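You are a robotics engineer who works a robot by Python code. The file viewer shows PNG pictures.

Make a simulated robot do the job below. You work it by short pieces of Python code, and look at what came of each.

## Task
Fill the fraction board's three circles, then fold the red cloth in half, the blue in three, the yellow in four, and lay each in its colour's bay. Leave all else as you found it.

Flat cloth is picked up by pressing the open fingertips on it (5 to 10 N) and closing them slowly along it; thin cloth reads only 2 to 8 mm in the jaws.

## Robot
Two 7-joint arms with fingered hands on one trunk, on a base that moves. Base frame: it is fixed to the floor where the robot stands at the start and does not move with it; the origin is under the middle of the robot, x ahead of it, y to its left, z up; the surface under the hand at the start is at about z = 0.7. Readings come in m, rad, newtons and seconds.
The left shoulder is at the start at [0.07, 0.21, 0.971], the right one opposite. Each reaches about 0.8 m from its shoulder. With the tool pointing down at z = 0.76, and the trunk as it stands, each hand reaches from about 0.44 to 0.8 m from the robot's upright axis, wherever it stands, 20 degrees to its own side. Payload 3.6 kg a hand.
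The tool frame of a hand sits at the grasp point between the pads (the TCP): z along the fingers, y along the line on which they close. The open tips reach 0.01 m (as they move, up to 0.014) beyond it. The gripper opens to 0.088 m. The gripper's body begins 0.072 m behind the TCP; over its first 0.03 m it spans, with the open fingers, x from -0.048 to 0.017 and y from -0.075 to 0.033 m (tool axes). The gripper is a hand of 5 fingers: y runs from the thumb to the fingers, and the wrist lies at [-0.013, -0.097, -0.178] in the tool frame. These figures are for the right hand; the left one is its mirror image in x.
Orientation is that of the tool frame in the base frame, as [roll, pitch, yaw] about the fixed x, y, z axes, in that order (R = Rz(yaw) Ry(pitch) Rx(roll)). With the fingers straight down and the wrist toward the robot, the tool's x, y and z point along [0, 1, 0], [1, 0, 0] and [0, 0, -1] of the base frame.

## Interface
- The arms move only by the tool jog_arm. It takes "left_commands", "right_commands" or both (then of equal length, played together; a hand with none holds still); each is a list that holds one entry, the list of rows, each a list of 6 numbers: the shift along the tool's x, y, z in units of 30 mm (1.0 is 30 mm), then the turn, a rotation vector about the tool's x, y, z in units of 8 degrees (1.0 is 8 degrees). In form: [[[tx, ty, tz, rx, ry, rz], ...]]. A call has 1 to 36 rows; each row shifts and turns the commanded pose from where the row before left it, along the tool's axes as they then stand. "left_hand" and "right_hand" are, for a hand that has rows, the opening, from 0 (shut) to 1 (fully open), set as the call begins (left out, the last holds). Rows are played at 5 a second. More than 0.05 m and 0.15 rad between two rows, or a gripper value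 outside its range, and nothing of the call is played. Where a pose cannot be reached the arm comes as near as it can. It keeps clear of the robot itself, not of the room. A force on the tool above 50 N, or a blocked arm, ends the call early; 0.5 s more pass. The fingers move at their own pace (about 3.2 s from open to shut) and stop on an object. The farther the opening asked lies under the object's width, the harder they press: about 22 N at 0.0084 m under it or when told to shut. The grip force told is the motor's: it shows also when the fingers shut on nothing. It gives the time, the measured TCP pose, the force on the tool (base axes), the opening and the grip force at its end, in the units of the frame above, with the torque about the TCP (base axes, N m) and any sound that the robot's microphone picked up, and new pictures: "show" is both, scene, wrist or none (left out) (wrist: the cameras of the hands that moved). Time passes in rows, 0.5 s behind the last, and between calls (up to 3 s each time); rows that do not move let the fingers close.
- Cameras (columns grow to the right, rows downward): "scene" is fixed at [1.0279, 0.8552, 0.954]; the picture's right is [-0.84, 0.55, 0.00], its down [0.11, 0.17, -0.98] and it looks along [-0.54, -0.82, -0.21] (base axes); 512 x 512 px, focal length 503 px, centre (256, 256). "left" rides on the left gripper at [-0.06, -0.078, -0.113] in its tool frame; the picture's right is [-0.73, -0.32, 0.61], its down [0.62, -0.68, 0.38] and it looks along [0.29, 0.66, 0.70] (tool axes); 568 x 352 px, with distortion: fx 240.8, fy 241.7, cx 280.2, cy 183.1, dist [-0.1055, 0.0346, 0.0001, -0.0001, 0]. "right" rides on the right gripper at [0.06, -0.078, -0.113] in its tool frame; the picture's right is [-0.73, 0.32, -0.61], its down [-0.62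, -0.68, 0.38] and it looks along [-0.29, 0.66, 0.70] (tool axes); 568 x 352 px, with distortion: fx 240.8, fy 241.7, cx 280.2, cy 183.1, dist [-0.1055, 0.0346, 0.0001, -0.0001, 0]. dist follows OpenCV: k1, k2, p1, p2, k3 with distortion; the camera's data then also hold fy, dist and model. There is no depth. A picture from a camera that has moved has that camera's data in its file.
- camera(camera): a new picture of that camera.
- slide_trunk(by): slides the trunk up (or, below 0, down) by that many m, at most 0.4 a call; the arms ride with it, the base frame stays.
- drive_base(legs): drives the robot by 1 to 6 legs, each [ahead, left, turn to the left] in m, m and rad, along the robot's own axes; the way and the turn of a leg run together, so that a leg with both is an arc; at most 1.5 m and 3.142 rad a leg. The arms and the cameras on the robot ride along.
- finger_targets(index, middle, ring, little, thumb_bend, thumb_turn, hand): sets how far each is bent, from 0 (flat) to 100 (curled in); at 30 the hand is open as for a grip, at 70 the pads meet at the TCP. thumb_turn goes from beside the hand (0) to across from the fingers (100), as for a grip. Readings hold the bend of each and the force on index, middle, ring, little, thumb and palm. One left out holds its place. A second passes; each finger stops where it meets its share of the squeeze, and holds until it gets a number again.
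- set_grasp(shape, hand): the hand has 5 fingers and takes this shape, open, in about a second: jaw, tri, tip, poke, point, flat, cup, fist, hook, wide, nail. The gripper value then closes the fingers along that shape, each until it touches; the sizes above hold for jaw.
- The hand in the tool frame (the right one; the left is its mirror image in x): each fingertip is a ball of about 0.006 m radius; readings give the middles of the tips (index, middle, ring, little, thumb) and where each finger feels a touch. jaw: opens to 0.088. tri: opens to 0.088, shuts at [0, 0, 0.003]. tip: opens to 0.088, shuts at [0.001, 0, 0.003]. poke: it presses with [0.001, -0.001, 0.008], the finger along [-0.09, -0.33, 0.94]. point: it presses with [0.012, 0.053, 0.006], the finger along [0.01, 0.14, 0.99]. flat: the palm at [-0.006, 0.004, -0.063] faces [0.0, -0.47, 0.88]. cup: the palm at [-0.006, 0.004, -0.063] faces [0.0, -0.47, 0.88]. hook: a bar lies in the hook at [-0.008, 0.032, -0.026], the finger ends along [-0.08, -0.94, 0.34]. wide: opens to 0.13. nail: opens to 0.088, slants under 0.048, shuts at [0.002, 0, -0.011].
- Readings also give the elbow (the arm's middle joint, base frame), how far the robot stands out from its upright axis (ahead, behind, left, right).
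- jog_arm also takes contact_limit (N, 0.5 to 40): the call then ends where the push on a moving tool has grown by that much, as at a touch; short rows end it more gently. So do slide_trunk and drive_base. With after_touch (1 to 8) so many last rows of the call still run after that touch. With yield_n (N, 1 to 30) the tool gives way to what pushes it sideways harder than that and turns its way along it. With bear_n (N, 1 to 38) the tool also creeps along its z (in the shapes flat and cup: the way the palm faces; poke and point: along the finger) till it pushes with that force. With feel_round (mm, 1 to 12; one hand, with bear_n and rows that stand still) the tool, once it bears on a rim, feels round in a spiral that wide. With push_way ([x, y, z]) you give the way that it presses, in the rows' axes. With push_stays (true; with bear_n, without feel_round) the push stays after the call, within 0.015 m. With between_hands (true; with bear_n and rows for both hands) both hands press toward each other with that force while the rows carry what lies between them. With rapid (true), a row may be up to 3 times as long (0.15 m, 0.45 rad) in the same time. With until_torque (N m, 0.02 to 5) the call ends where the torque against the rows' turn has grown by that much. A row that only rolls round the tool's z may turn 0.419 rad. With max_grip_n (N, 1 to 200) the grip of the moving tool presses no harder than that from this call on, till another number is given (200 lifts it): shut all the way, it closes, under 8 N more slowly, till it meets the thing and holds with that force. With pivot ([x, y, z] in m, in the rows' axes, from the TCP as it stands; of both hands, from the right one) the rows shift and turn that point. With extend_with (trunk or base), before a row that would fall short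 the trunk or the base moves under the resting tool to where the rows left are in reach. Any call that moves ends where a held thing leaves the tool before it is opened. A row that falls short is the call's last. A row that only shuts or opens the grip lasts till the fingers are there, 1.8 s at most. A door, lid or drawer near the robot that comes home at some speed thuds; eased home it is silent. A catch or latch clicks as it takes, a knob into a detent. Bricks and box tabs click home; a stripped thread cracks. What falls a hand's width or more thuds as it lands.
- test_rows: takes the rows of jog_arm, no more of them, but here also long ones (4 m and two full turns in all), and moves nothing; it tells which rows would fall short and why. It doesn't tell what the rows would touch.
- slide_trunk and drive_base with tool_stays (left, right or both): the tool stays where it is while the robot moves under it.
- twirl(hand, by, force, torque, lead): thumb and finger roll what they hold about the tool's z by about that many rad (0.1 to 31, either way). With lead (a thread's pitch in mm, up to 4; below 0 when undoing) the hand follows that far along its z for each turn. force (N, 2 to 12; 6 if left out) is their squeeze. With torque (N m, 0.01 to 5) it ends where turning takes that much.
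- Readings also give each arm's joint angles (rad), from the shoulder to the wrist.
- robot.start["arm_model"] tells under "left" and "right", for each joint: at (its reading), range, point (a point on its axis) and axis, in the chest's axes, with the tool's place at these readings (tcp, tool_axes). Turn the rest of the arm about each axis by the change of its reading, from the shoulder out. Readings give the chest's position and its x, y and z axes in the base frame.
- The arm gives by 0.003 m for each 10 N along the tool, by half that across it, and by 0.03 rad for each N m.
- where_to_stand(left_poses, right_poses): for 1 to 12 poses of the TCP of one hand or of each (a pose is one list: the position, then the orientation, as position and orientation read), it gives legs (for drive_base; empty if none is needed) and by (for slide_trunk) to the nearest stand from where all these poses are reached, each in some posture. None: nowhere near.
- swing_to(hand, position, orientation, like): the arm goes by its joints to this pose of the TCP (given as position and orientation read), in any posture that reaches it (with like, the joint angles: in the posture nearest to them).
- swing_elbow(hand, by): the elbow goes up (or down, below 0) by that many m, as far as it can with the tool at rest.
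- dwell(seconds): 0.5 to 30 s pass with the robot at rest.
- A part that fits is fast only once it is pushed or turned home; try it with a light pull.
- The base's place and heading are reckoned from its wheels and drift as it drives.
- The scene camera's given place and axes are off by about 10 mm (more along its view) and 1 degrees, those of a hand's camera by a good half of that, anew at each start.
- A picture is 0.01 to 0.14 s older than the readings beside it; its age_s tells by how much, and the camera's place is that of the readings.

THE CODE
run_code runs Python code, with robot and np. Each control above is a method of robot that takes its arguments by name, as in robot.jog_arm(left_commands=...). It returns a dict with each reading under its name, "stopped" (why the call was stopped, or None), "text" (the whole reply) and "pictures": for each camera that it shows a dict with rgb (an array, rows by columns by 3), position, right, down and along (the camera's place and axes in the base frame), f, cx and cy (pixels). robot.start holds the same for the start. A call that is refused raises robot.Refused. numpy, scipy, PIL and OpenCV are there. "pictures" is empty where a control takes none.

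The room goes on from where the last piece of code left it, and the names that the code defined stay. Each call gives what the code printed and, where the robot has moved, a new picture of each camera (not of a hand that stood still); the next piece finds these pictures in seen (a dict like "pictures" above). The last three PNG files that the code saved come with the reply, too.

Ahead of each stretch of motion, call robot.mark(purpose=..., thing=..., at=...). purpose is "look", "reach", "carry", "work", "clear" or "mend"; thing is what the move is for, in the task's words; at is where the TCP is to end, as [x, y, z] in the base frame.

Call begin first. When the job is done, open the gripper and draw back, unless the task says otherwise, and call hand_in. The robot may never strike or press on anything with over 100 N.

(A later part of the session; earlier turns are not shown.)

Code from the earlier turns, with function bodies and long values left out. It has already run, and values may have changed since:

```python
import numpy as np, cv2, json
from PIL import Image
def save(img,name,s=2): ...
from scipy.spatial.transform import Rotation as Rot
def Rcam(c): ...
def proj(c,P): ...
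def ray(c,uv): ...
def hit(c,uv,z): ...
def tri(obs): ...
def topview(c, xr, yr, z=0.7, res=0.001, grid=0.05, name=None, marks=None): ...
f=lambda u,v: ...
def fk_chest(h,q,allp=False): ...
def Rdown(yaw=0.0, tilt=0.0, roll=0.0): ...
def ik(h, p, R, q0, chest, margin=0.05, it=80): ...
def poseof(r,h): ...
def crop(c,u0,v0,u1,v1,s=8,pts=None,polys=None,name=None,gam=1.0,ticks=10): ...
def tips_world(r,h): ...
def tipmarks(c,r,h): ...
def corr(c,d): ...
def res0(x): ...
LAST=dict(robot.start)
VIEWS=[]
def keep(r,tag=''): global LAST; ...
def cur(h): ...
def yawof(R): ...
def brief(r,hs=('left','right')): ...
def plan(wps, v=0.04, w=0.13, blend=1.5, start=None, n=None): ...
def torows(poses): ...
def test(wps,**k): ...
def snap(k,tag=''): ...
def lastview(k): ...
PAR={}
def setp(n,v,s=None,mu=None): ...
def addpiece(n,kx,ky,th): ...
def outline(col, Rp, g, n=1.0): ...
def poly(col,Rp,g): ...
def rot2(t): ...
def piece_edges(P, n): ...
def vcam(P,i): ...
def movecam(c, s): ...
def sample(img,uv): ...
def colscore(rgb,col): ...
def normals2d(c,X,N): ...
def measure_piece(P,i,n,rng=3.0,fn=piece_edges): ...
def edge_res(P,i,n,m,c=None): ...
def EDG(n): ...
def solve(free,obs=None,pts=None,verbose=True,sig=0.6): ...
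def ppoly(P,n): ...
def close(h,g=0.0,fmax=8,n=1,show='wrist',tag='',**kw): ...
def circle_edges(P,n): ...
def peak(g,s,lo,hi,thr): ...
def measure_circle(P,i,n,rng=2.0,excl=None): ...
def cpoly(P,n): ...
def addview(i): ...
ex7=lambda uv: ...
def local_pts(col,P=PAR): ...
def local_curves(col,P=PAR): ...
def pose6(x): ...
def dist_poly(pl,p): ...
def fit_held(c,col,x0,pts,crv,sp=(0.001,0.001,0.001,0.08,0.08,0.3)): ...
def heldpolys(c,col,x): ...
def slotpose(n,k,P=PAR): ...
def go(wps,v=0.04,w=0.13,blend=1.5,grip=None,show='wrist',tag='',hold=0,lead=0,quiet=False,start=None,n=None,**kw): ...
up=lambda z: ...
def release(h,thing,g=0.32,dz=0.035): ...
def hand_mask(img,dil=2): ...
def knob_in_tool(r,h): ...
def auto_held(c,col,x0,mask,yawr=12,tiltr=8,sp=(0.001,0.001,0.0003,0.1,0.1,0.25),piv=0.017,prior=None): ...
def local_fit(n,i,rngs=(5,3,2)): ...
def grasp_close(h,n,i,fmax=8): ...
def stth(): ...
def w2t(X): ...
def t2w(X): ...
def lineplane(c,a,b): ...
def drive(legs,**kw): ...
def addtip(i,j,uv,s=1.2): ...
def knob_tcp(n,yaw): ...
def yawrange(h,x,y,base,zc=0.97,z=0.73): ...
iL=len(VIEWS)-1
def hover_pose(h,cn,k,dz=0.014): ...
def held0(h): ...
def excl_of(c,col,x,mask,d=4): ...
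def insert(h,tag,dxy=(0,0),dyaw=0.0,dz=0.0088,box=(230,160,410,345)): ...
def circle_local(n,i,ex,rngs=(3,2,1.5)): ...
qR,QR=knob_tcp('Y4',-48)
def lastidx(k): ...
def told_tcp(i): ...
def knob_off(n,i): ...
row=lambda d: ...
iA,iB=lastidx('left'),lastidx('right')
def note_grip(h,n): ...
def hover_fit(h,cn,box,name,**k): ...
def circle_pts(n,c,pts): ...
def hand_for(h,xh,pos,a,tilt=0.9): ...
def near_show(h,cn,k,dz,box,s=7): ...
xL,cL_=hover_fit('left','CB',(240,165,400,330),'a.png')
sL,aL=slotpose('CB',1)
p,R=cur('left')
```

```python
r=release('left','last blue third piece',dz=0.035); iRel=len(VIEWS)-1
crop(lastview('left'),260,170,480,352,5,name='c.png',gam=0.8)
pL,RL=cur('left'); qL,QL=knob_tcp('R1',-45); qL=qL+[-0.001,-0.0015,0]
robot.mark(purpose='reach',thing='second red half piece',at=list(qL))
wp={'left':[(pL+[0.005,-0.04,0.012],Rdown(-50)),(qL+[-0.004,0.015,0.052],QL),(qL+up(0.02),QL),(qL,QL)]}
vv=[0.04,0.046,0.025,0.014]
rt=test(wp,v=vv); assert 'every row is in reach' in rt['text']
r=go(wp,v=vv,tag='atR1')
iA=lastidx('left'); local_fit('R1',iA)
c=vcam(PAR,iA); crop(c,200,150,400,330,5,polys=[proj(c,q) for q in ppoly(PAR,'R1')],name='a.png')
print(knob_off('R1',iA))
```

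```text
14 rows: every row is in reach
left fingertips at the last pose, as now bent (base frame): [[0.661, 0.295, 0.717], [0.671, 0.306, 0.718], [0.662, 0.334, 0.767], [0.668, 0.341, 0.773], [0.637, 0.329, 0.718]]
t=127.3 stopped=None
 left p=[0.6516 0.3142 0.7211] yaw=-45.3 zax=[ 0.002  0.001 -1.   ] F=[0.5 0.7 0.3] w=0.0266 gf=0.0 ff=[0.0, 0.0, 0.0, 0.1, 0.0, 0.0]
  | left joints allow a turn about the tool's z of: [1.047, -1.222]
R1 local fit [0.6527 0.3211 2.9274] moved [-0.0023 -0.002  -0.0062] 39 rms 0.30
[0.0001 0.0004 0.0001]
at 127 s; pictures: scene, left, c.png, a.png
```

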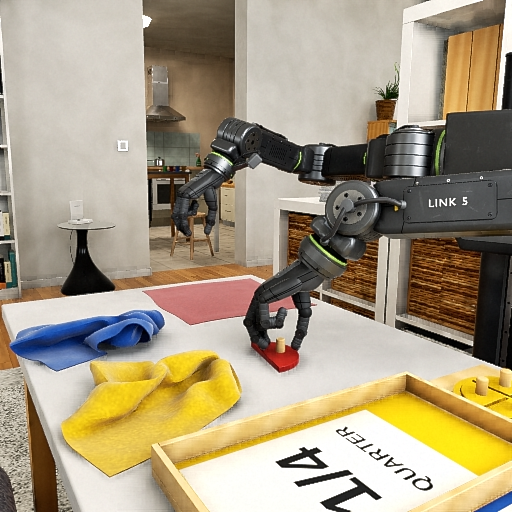

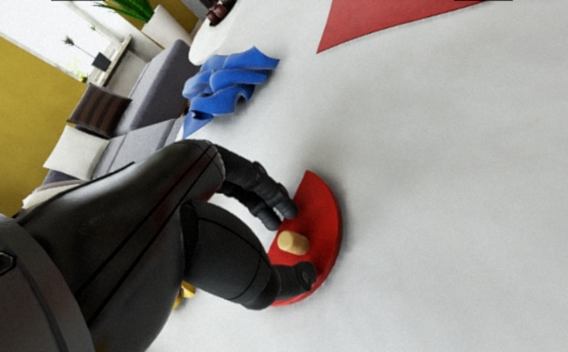

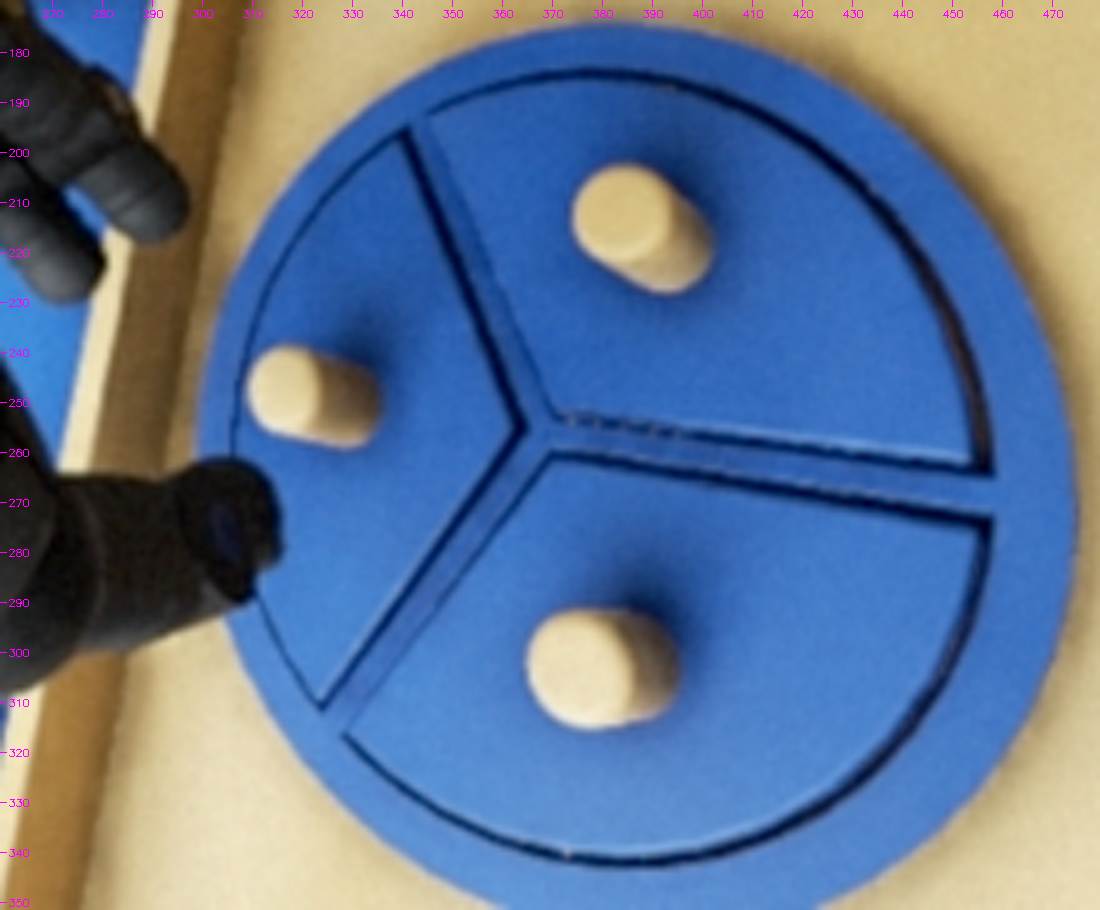

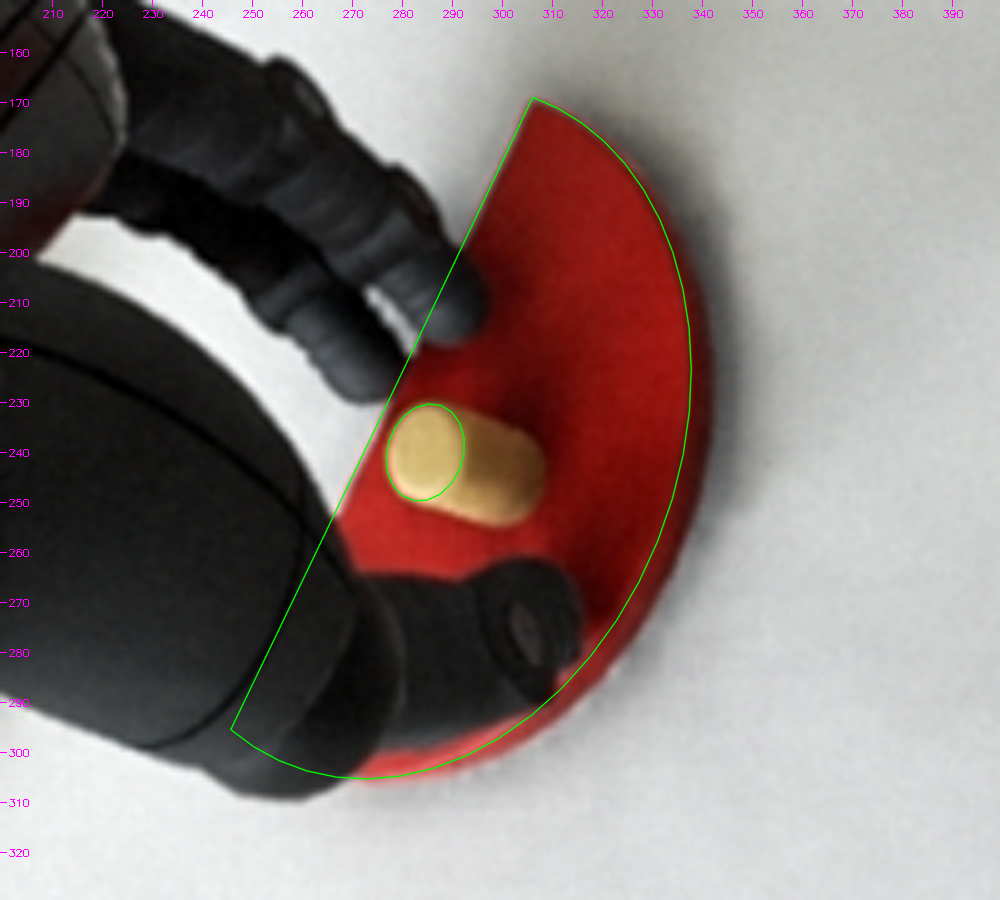

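```python
r=close('left',tag='gripR1'); note_grip('left','R1'); pL,RL=cur('left')
tL,yL=hover_pose('left','CR',1); print(tL,yL)
robot.mark(purpose='carry',thing='second red half piece',at=list(tL-up(0.014)))
wp={'left':[(pL+up(0.055),RL),(tL+[0.002,-0.035,0.035],Rdown(yL-2)),(tL,Rdown(yL))]}
vv=[0.024,0.044,0.018]
rt=test(wp,v=vv); assert 'every row is in reach' in rt['text']
r=go(wp,v=vv,hold=2,tag='hoverR1'); print(r['left_elbow'])
xL,cL_=hover_fit('left','CR',(225,150,385,330),'a.png')
crop(cL_,225,150,385,330,7,name='b.png',gam=0.7)
```

```text
t=129.2 stopped=None
 left p=[0.6515 0.3144 0.721 ] yaw=-45.2 zax=[ 0.002  0.001 -1.   ] F=[0.5 0.7 0.5] w=0.0004 gf=8.2 ff=[3.2, 6.7, 0.1, 0.1, 6.8, 0.0]
  | left joints allow a turn about the tool's z of: [1.047, -1.222]
[0.5472 0.8742 0.7427] 55.336943956843186
20 rows: every row is in reach
left fingertips at the last pose, as now bent (base frame): [[0.554, 0.871, 0.739], [0.546, 0.887, 0.738], [0.526, 0.881, 0.794], [0.519, 0.886, 0.798], [0.543, 0.868, 0.74]]
t=134.8 stopped=None
 left p=[0.5475 0.8742 0.742 ] yaw=55.3 zax=[-0.    -0.004 -1.   ] F=[0.6 0.1 0.3] w=0.0011 gf=8.4 ff=[4.9, 9.0, 0.0, 0.0, 7.0, 0.0]
  | left joints allow a turn about the tool's z of: [2.269, -1.047]
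[0.2129, 0.888, 1.003]
held: scores [63.  62.8 62.7 62.6] of 117 pos [0.5467 0.8841 0.7222] d [ 0.0009  0.002  -0.    ] tilt/yaw [ -2.0786  -0.8374 272.3278] dyaw 4.1
CR [ 0.5476  0.9057 -0.0297] moved [ 0.0001 -0.0006  0.    ] 25 rms 0.17
at 135 s; pictures: scene, left, a.png, b.png
```

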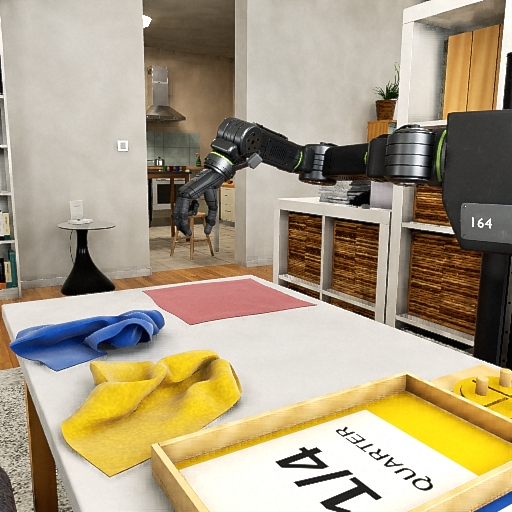

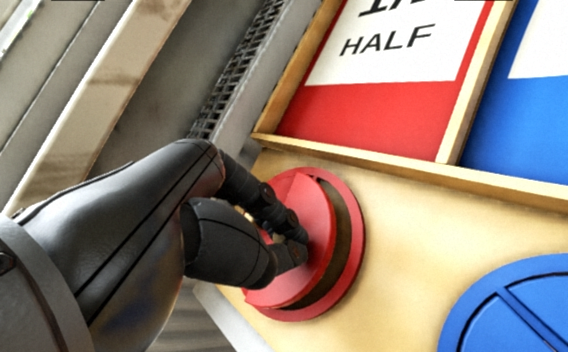

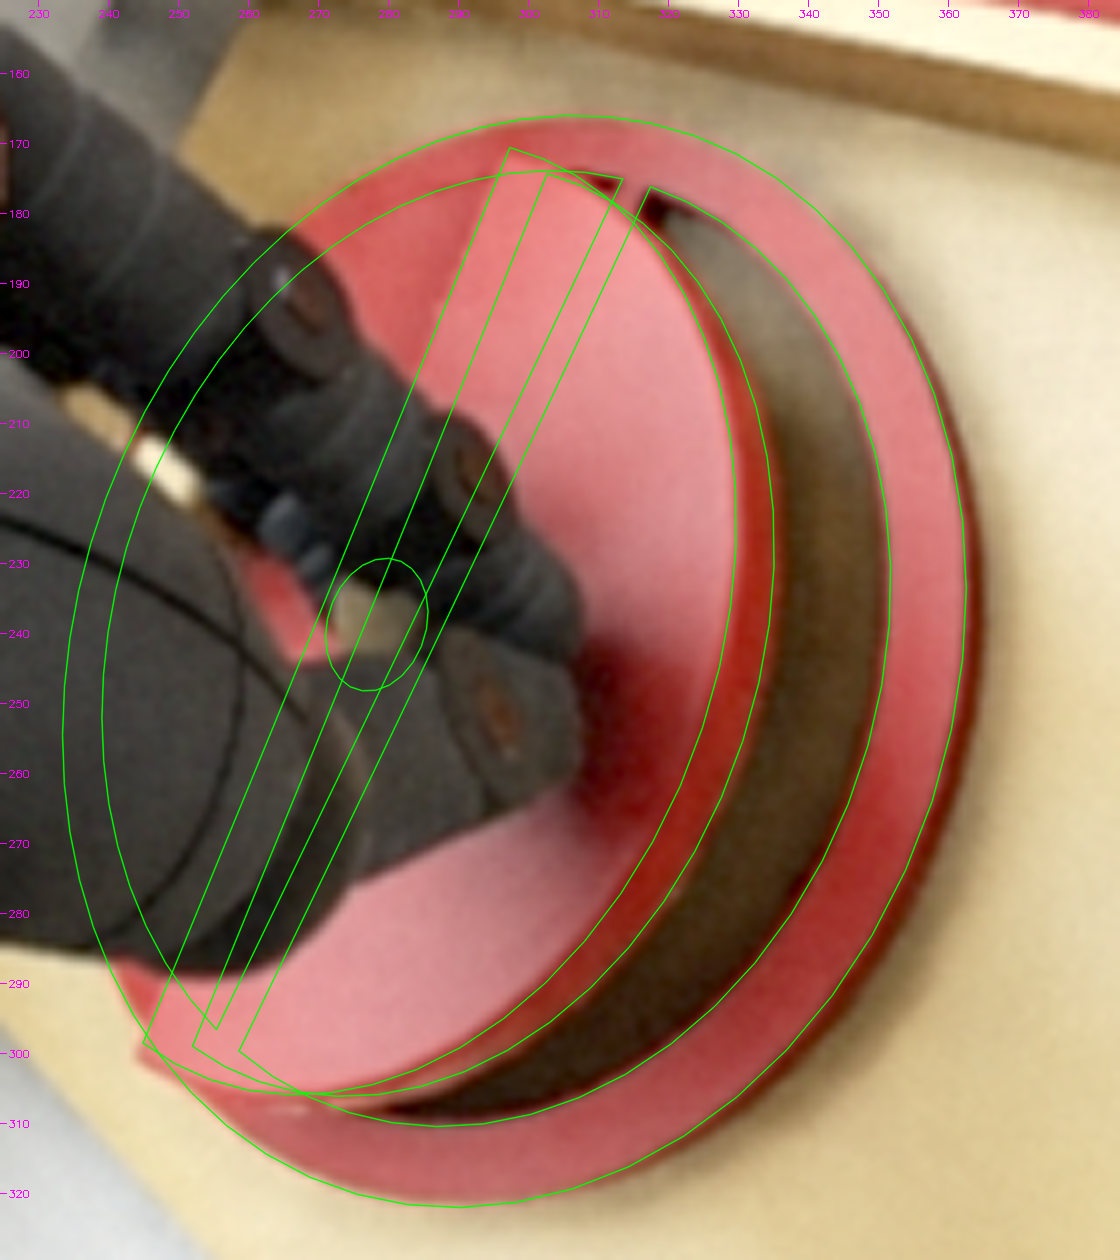

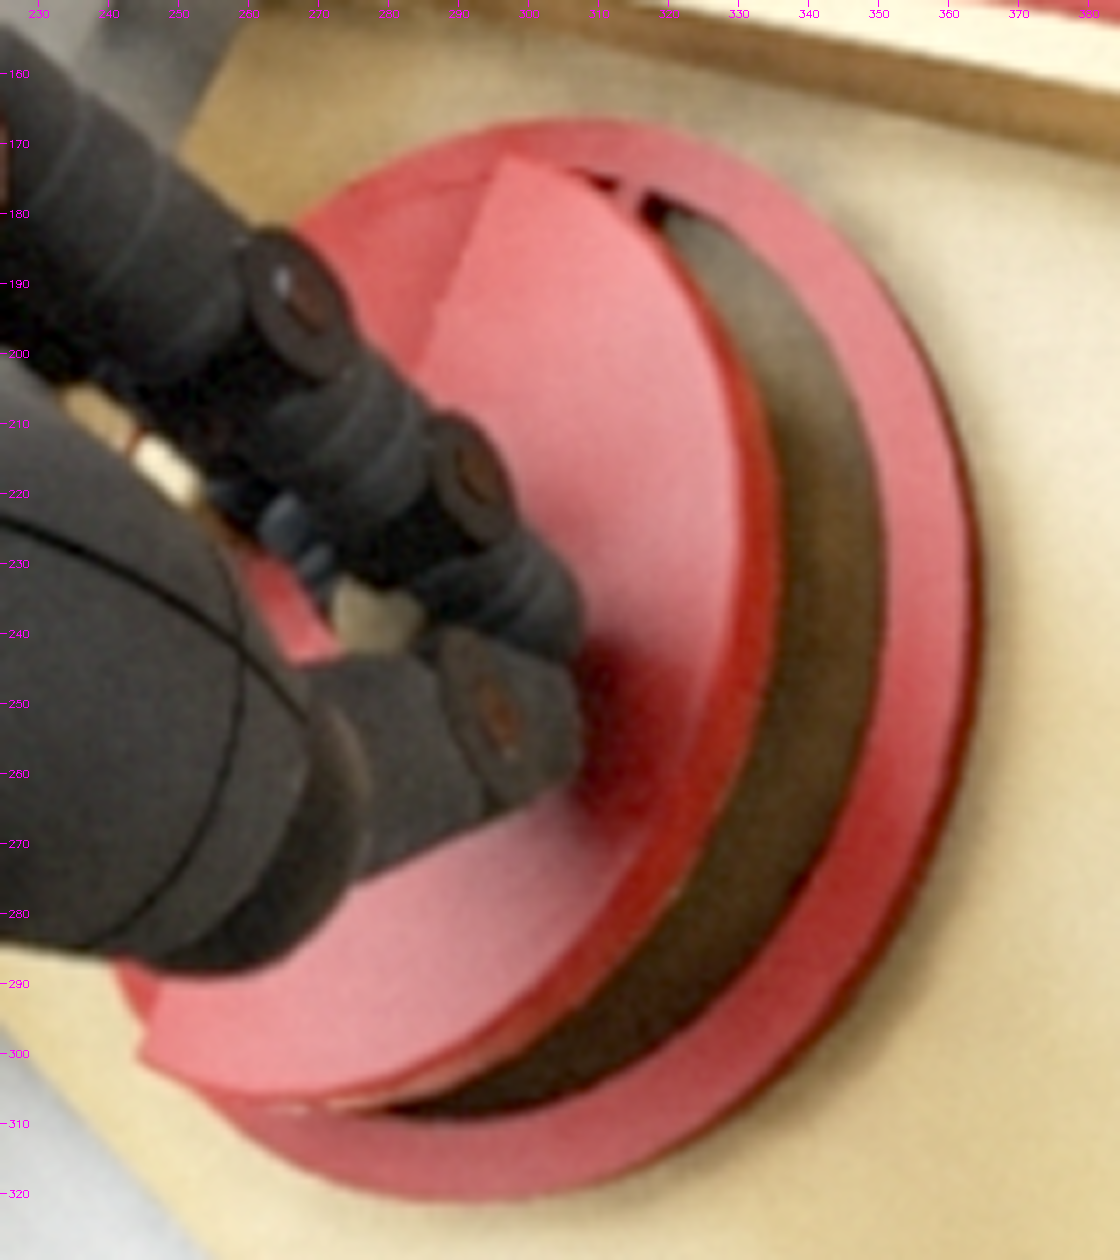

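```python
print(LAST['left_fingertips'])
xL=fit_held(cL_,'R',xL,{'Pt':(296.7,171.0),'Mt':(243.5,300.5)},{'top':[(330,225),(320.5,264),(300,292.7),(268,306.5),(285,200)],'bot':[(335.8,228),(327.3,267),(300,298.3)]},sp=(0.0015,0.0015,0.0006,0.06,0.06,0.1))
sL,aL=slotpose('CR',1)
r=go({'left':[hand_for('left',xL,sL+up(0.0075),aL,0.8)]},v=0.007,w=0.06,tag='nearR1')
Image.fromarray(near_show('left','CR',1,0.0075,(230,160,355,320),7)).save('a.png')
```

```text
[[-0.0059, -0.0021, 0.0015], [0.0069, 0.0103, 0.0037], [0.0217, -0.0042, -0.0549], [0.0312, -0.0052, -0.0586], [-0.0002, -0.0077, 0.0023]]
pos [0.5468 0.8837 0.7226] tilt/yaw deg [ -1.1503   0.9191 273.8915] sd [0.0003 0.0003 0.0005] [0.6752 0.6521 0.6688] res [ 0.  -0.2  0.8  0.3  0.5  0.3  0.   0.6  0.6 -0.6 -0.7 -1.4  0.2 -0.5  0.   0.7  1.7  0.1]
t=135.9 stopped=None
 left p=[0.547  0.8694 0.7359] yaw=49.9 zax=[ 0.015  0.01  -1.   ] F=[0.2 0.7 0. ] w=0.0011 gf=7.8 ff=[4.7, 8.8, 0.0, 0.0, 6.7, 0.0]
  | left joints allow a turn about the tool's z of: [2.269, -1.047]
at 136 s; pictures: scene, left, a.png
```

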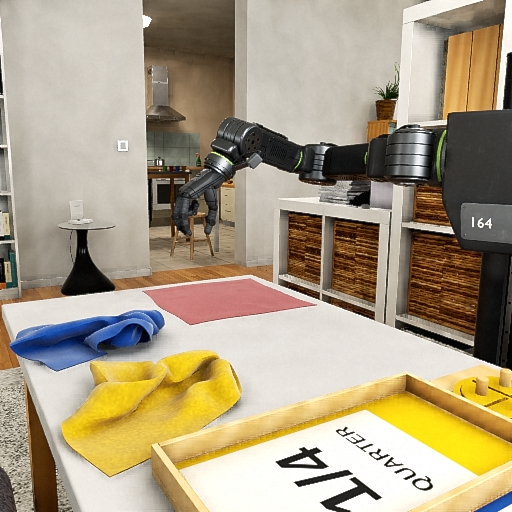

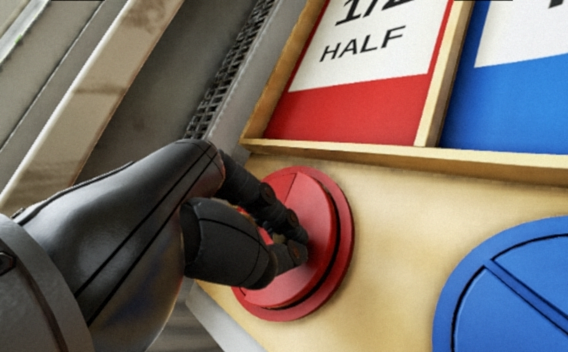

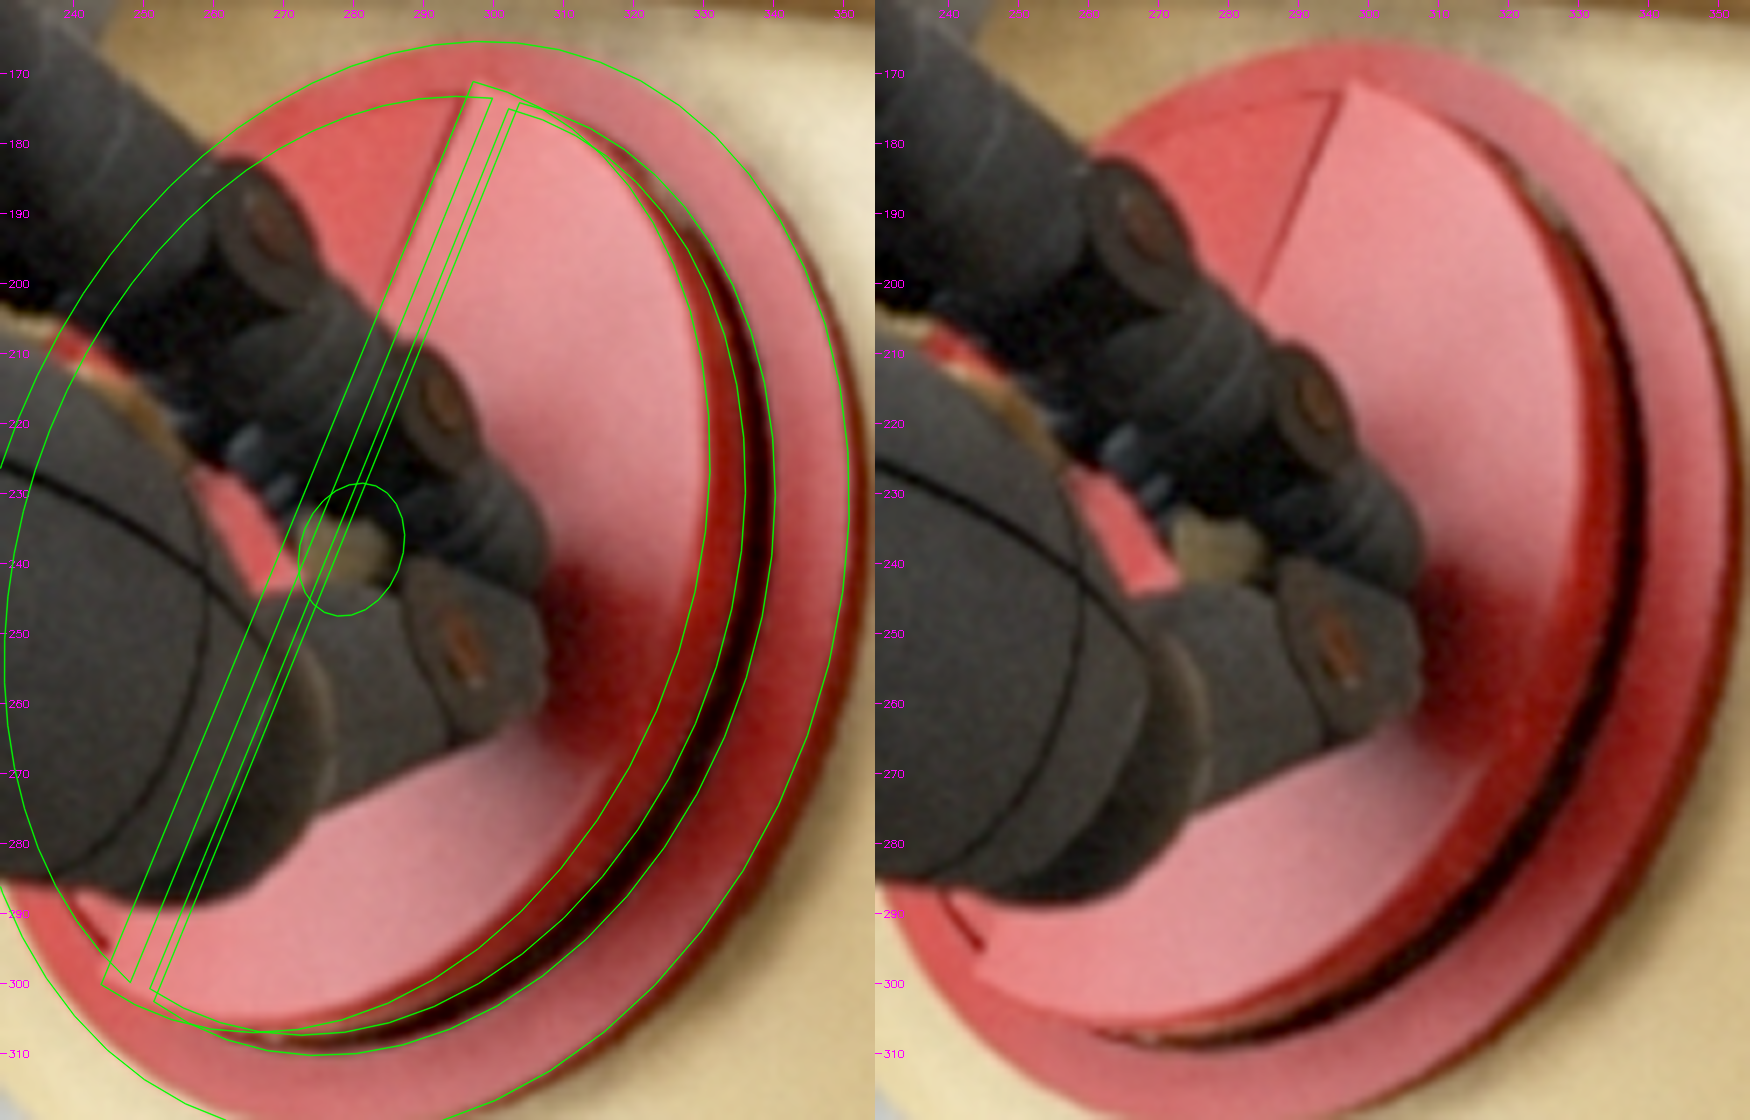

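```python
r=insert('left','inR1',(0,0),dz=0.008,box=(215,150,365,325))
```

```text
t=137.0 stopped=None
 left p=[0.5473 0.8692 0.7282] yaw=49.9 zax=[ 0.016  0.012 -1.   ] F=[0.2 0.4 0.6] w=0.0011 gf=7.9 ff=[4.4, 8.6, 0.0, 0.0, 6.8, 0.1]
  | left joints allow a turn about the tool's z of: [2.269, -1.047]
at 137 s; pictures: scene, left, b.png
```

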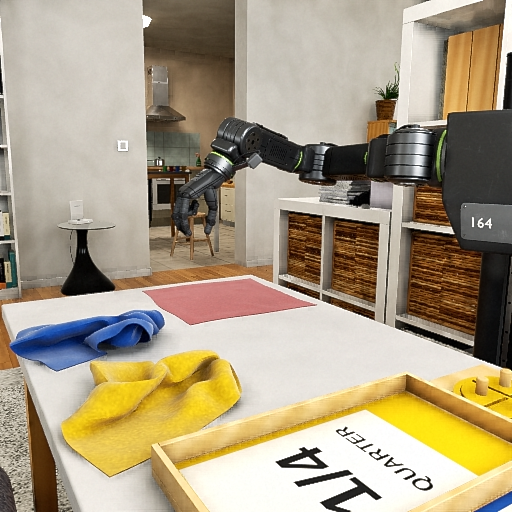

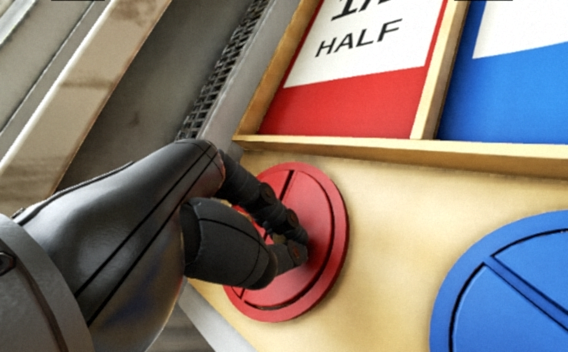

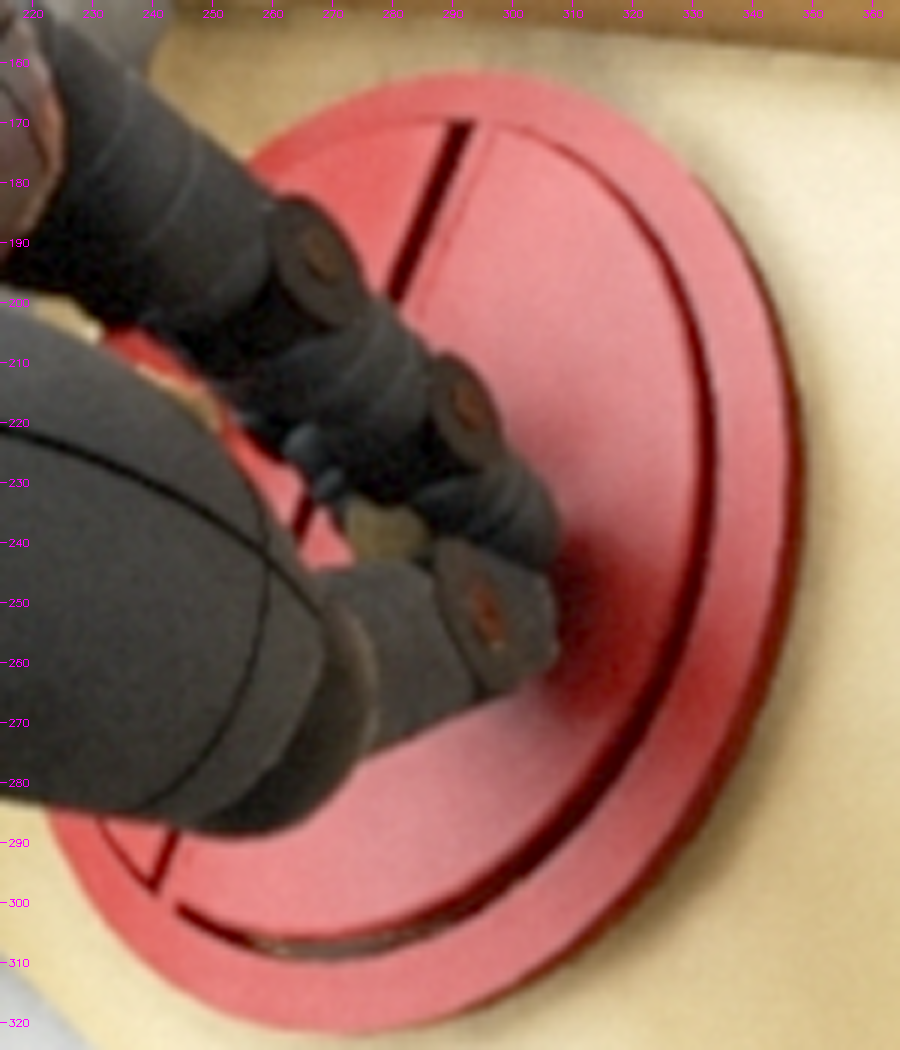

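```python
r=release('left','second red half piece',dz=0.038); iRel=len(VIEWS)-1; addview(iRel)
crop(lastview('left'),230,150,410,345,5,name='c.png',gam=0.8)
iBase=[i for i,v in enumerate(VIEWS) if v['cam']=='left' and v['tag']=='nearY4B1'][-1]
ims=[topview(vcam(PAR,iBase),(-0.25,0.65),(0.0,1.1),z=z,res=0.002,grid=0.1) for z in (0.15,0.25)]
iB2=[i for i,v in enumerate(VIEWS) if v['cam']=='right' and v['tag']=='nearY4B1'][-1]
ims.append(topview(vcam(PAR,iB2),(-0.25,0.65),(0.2,1.3),z=0.0,res=0.002,grid=0.1))
Image.fromarray((255*(np.hstack(ims)/255.)**0.6).astype(np.uint8)).save('a.png')
iRc=lastidx('right'); addview(iRc)
im1=topview(vcam(PAR,iRc),(0.40,0.78),(-0.18,0.22),z=0.702,res=0.0006,grid=0.02)
im2=topview(vcam(PAR,12),(0.40,0.78),(-0.18,0.22),z=0.702,res=0.0006,grid=0.02)
im3=topview(vcam(PAR,iB),(0.40,0.78),(-0.18,0.22),z=0.702,res=0.0006,grid=0.02)
Image.fromarray(np.hstack([im1,im2])).save('b.png')
print(LAST['robot x, y, heading'],LAST['chest position'])
```

```text
[0.1306, 0.369, 0.308] [0.1306, 0.3706, 0.9696]
at 140 s; pictures: scene, left, c.png, a.png, b.png
```

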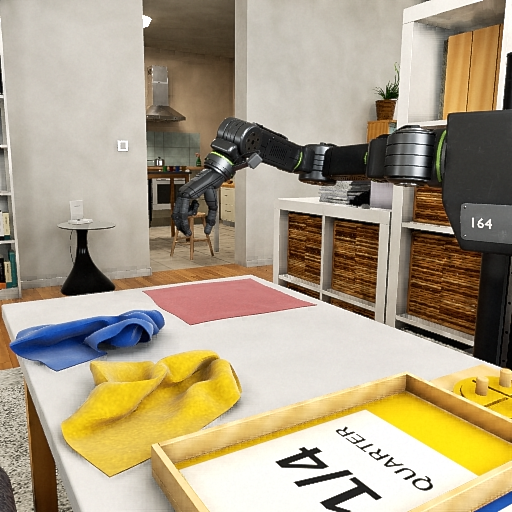

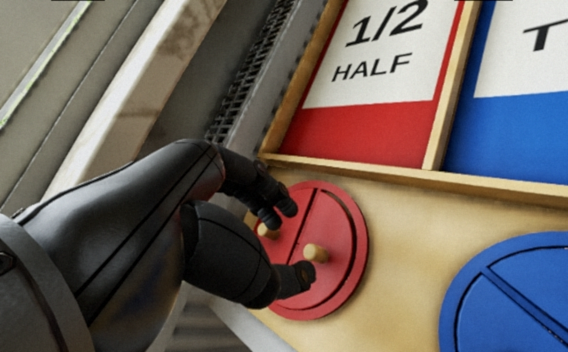

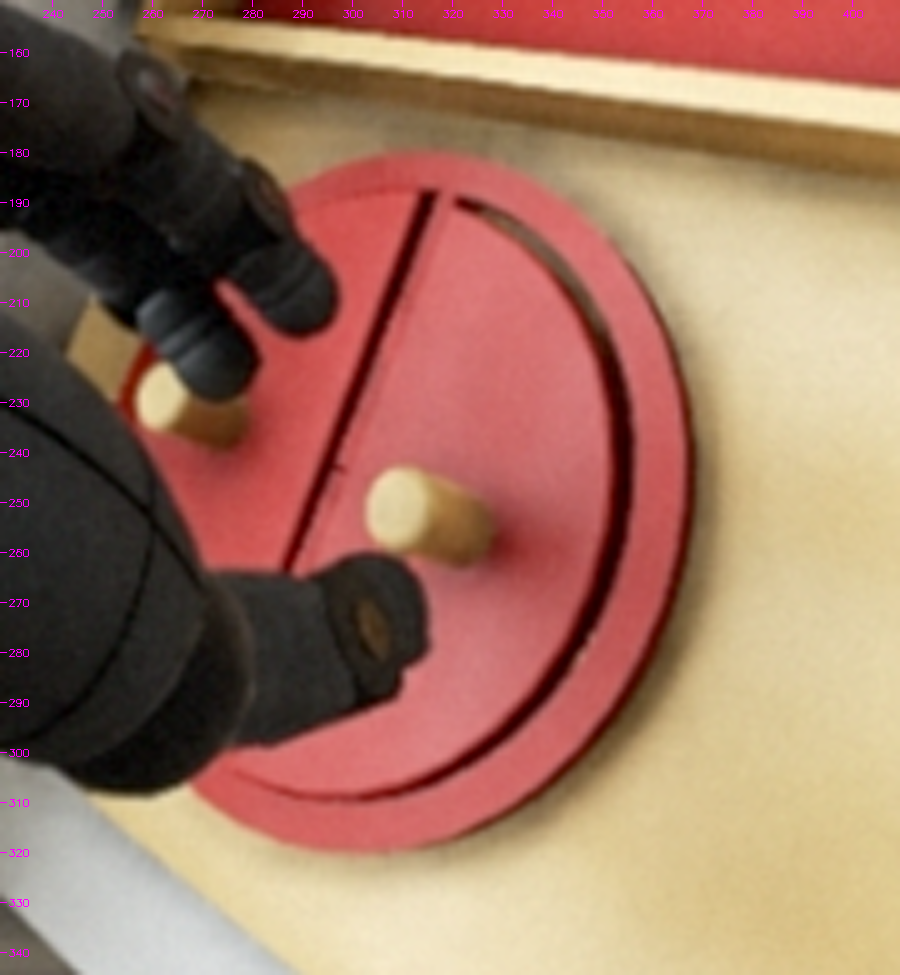

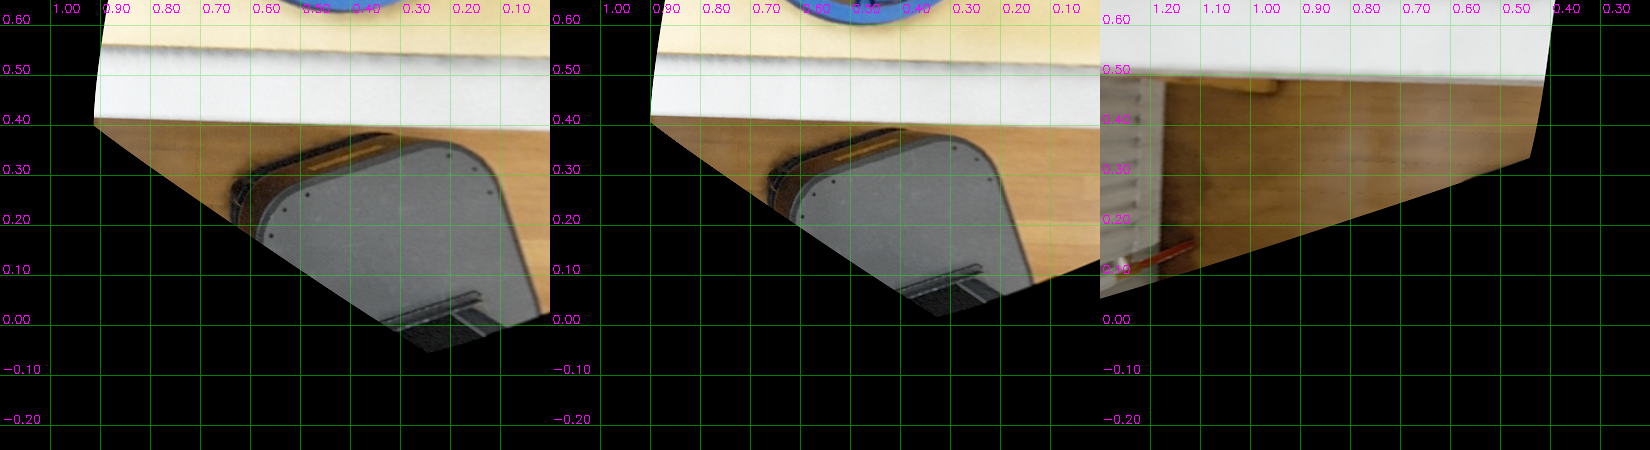

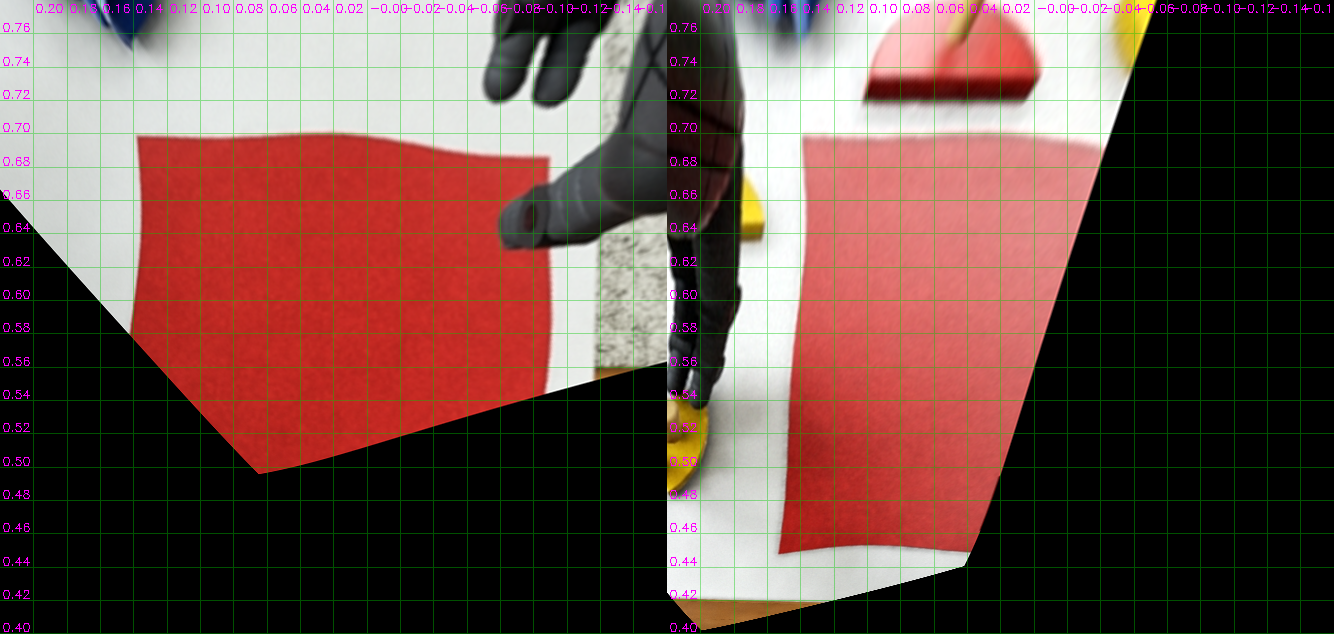

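```python
# tray geometry from a few views (wall tops at z 0.7295)
def clicks(i,pts,z): return hit(vcam(PAR,i),np.array(pts,float),z)
iT=[i for i,v in enumerate(VIEWS) if v['tag']=='tray'][0]
im=topview(vcam(PAR,iT),(0.58,0.95),(0.6,1.02),z=0.7295,res=0.0005,grid=0.02)
im2=topview(vcam(PAR,iL),(0.58,0.95),(0.44,0.86),z=0.7295,res=0.0005,grid=0.02)
Image.fromarray(np.hstack([im,im2])).save('a.png')
def armcheck(h,p,R,base,zc=0.97,q0=None,margin=0.08):
    th=np.radians(base[2]); q,e=ik(h,p,R,(qL if h=='left' else qR) if q0 is None else q0,(base[0],base[1],zc,th),margin=margin)
    _,_,pts,_=fk_chest(h,q,True); W=pts@Rot.from_euler('z',th).as_matrix().T+[base[0],base[1],zc]
    return q,e,W
def span(h,p,R,base,zc=0.97):
    sg=1 if h=='left' else -1; th=np.radians(base[2]); sh=np.r_[np.array(base[:2])+rot2(th)@[0.07,0.21*sg],zc]
    wr=np.asarray(p)+R@[0.013*sg,-0.097,-0.178]; d=np.linalg.norm(wr-sh); off=np.sqrt(max(0.3**2-(d/2)**2,0)); u=(wr-sh)/d
    return round(d,3),round((sh[1]+wr[1])/2+off*np.sqrt(1-u[1]**2),3)
for base in [(0.30,0.49,58),(0.32,0.50,55),(0.30,0.52,55),(0.33,0.48,62),(0.28,0.52,50)]:
    out=[]
    for y,z in ((0.70,0.87),(0.86,0.78),(0.955,0.73)):
        for h,x in (('left',0.66),('right',0.865)):
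            q,e,W=armcheck(h,[x,y,z],Rdown(88),base); out.append('%s e=%.3f d,elb=%s'%(h[0],e,span(h,[x,y,z],Rdown(88),base)))
    print(base,'\n   '+'\n   '.join(out))
eul=lambda R:[float(a) for a in Rot.from_matrix(R).as_euler('xyz')]
w=robot.where_to_stand(left_poses=[[0.66,0.70,0.87]+eul(Rdown(88)),[0.66,0.95,0.73]+eul(Rdown(88))],right_poses=[[0.865,0.70,0.87]+eul(Rdown(88)),[0.865,0.945,0.73]+eul(Rdown(88))]); print(w['text'])
```

```text
Traceback (most recent call last):
  File "code59", line 20, in <module>
    q,e,W=armcheck(h,[x,y,z],Rdown(88),base); out.append('%s e=%.3f d,elb=%s'%(h[0],e,span(h,[x,y,z],Rdown(88),base)))
          ~~~~~~~~^^^^^^^^^^^^^^^^^^^^^^^^^^
  File "code59", line 9, in armcheck
    th=np.radians(base[2]); q,e=ik(h,p,R,(qL if h=='left' else qR) if q0 is None else q0,(base[0],base[1],zc,th),margin=margin)
                                ~~^^^^^^^^^^^^^^^^^^^^^^^^^^^^^^^^^^^^^^^^^^^^^^^^^^^^^^^^^^^^^^^^^^^^^^^^^^^^^^^^^^^^^^^^^^^^^
  File "code3", line 27, in ik
    q=np.clip(np.array(q0,float),lo,hi)
ValueError: operands could not be broadcast together with shapes (3,) (7,) (7,)
at 140 s; pictures: a.png
```

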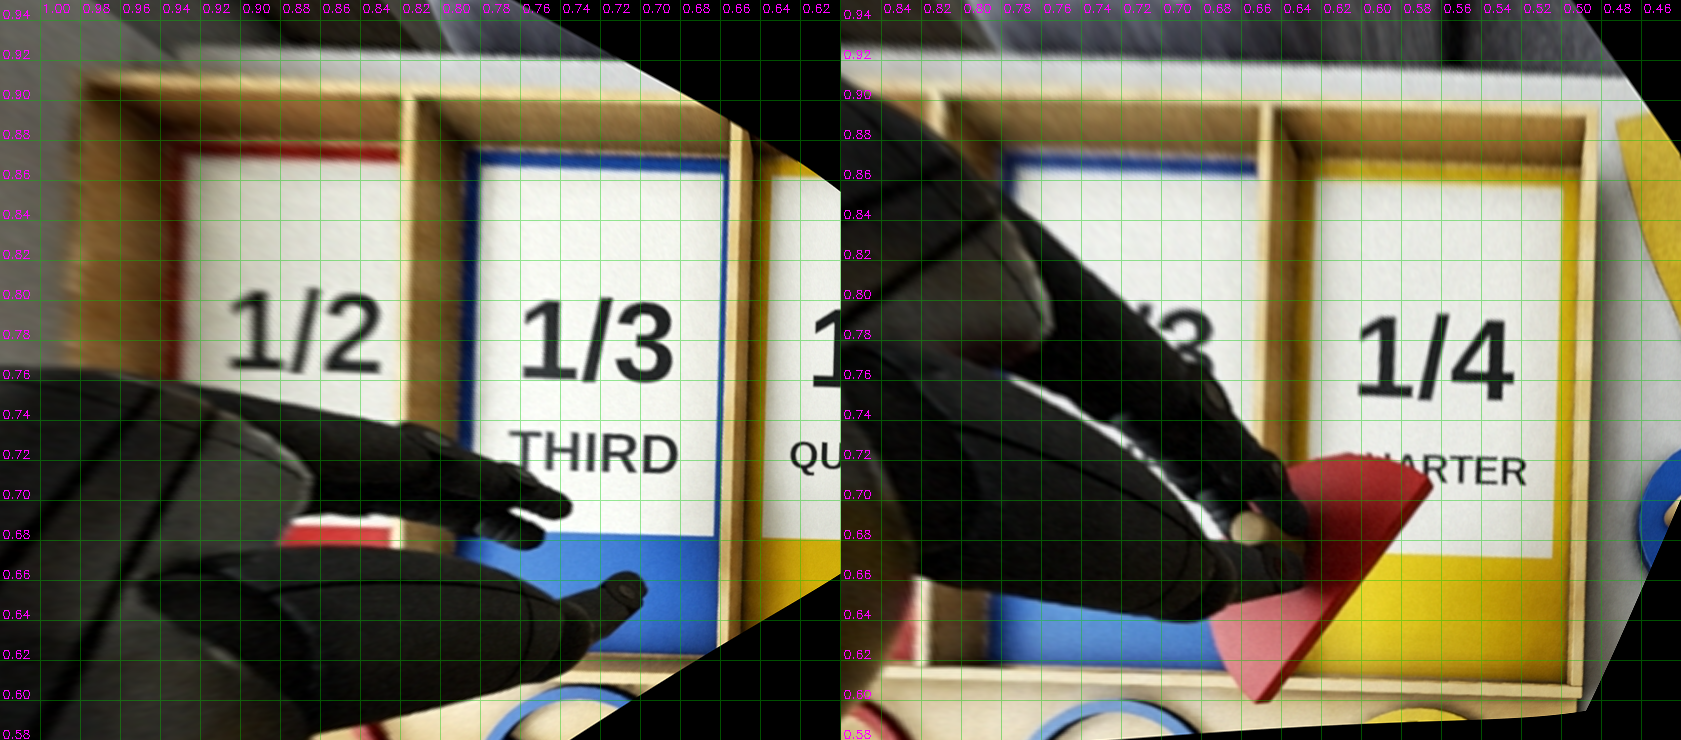

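```python
Q0={'left':np.array([2.065,1.41,-2.128,1.794,1.353,-0.892,0.466]),'right':np.array([2.065,1.2,-2.128,1.794,1.353,-0.892,0.466])}
BAYTH=np.radians(-1.7)
BAY={'Y':np.array([0.752,0.571]),'B':np.array([0.757,0.736]),'R':np.array([0.762,0.901])}
def baypt(k,u,v,z): return np.r_[BAY[k]+rot2(BAYTH)@[u,v],z]
def baypoly(k): return np.array([baypt(k,a*0.143,b*0.0795,0.7295) for a,b in((1,1),(1,-1),(-1,-1),(-1,1))])
def armcheck(h,p,R,base,zc=0.97,q0=None,margin=0.08):
    th=np.radians(base[2]); q,e=ik(h,p,R,Q0[h] if q0 is None else q0,(base[0],base[1],zc,th),margin=margin)
    _,_,pts,_=fk_chest(h,q,True); W=pts@Rot.from_euler('z',th).as_matrix().T+[base[0],base[1],zc]
    return q,e,W
for base in [(0.30,0.49,58),(0.32,0.50,55),(0.30,0.52,55),(0.33,0.48,62),(0.28,0.52,50)]:
    out=[]
    for y,z in ((0.70,0.87),(0.86,0.78),(0.955,0.73)):
        s_=''
        for h,x in (('left',0.66),('right',0.865)):
            q,e,W=armcheck(h,[x,y,z],Rdown(88),base); s_+='%s e=%.3f d,elb=%s  '%(h[0],e,np.array(span(h,[x,y,z],Rdown(88),base)))
        out.append(s_)
    print(base,'\n   '+'\n   '.join(out))
eul=lambda R:[float(a) for a in Rot.from_matrix(R).as_euler('xyz')]
w=robot.where_to_stand(left_poses=[[0.66,0.70,0.87]+eul(Rdown(88)),[0.66,0.95,0.73]+eul(Rdown(88))],right_poses=[[0.865,0.70,0.87]+eul(Rdown(88)),[0.865,0.945,0.73]+eul(Rdown(88))]); print(w['text'])
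# chest underside from the scene camera
cs=snap('scene'); crop(cs,400,90,512,380,4,name='a.png',gam=0.6,pts=[proj(cs,np.r_[np.array([0.132,0.375])+rot2(0.31)@[a,b],z]) for a in(0.0,0.12) for b in(-0.14,0.0) for z in(0.80,0.85,0.97)])
```

```text
(0.3, 0.49, 58) 
   l e=0.045 d,elb=[0.494 0.801]  r e=0.000 d,elb=[0.403 0.723]  
   l e=0.000 d,elb=[0.496 0.878]  r e=0.000 d,elb=[0.484 0.732]  
   l e=0.000 d,elb=[0.527 0.892]  r e=0.000 d,elb=[0.556 0.722]  
(0.32, 0.5, 55) 
   l e=0.029 d,elb=[0.468 0.826]  r e=0.000 d,elb=[0.388 0.727]  
   l e=0.000 d,elb=[0.464 0.908]  r e=0.000 d,elb=[0.473 0.734]  
   l e=0.000 d,elb=[0.494 0.927]  r e=0.000 d,elb=[0.546 0.727]  
(0.3, 0.52, 55) 
   l e=0.049 d,elb=[0.491 0.82 ]  r e=0.000 d,elb=[0.398 0.739]  
   l e=0.000 d,elb=[0.48  0.909]  r e=0.000 d,elb=[0.474 0.75 ]  
   l e=0.000 d,elb=[0.506 0.931]  r e=0.000 d,elb=[0.544 0.743]  
(0.33, 0.48, 62) 
   l e=0.035 d,elb=[0.474 0.805]  r e=0.000 d,elb=[0.371 0.736]  
   l e=0.000 d,elb=[0.482 0.874]  r e=0.000 d,elb=[0.457 0.742]  
   l e=0.000 d,elb=[0.518 0.886]  r e=0.000 d,elb=[0.531 0.738]  
(0.28, 0.52, 50) 
   l e=0.044 d,elb=[0.497 0.82 ]  r e=0.000 d,elb=[0.429 0.714]  
   l e=0.000 d,elb=[0.483 0.913]  r e=0.000 d,elb=[0.506 0.724]  
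   l e=0.000 d,elb=[0.506 0.937]  r e=0.000 d,elb=[0.575 0.707]  
legs: [[0.3, 0.075, 0.0], [0.0, 0.0, 0.262]]
by: 0.0
at 140 s; pictures: scene, a.png
```

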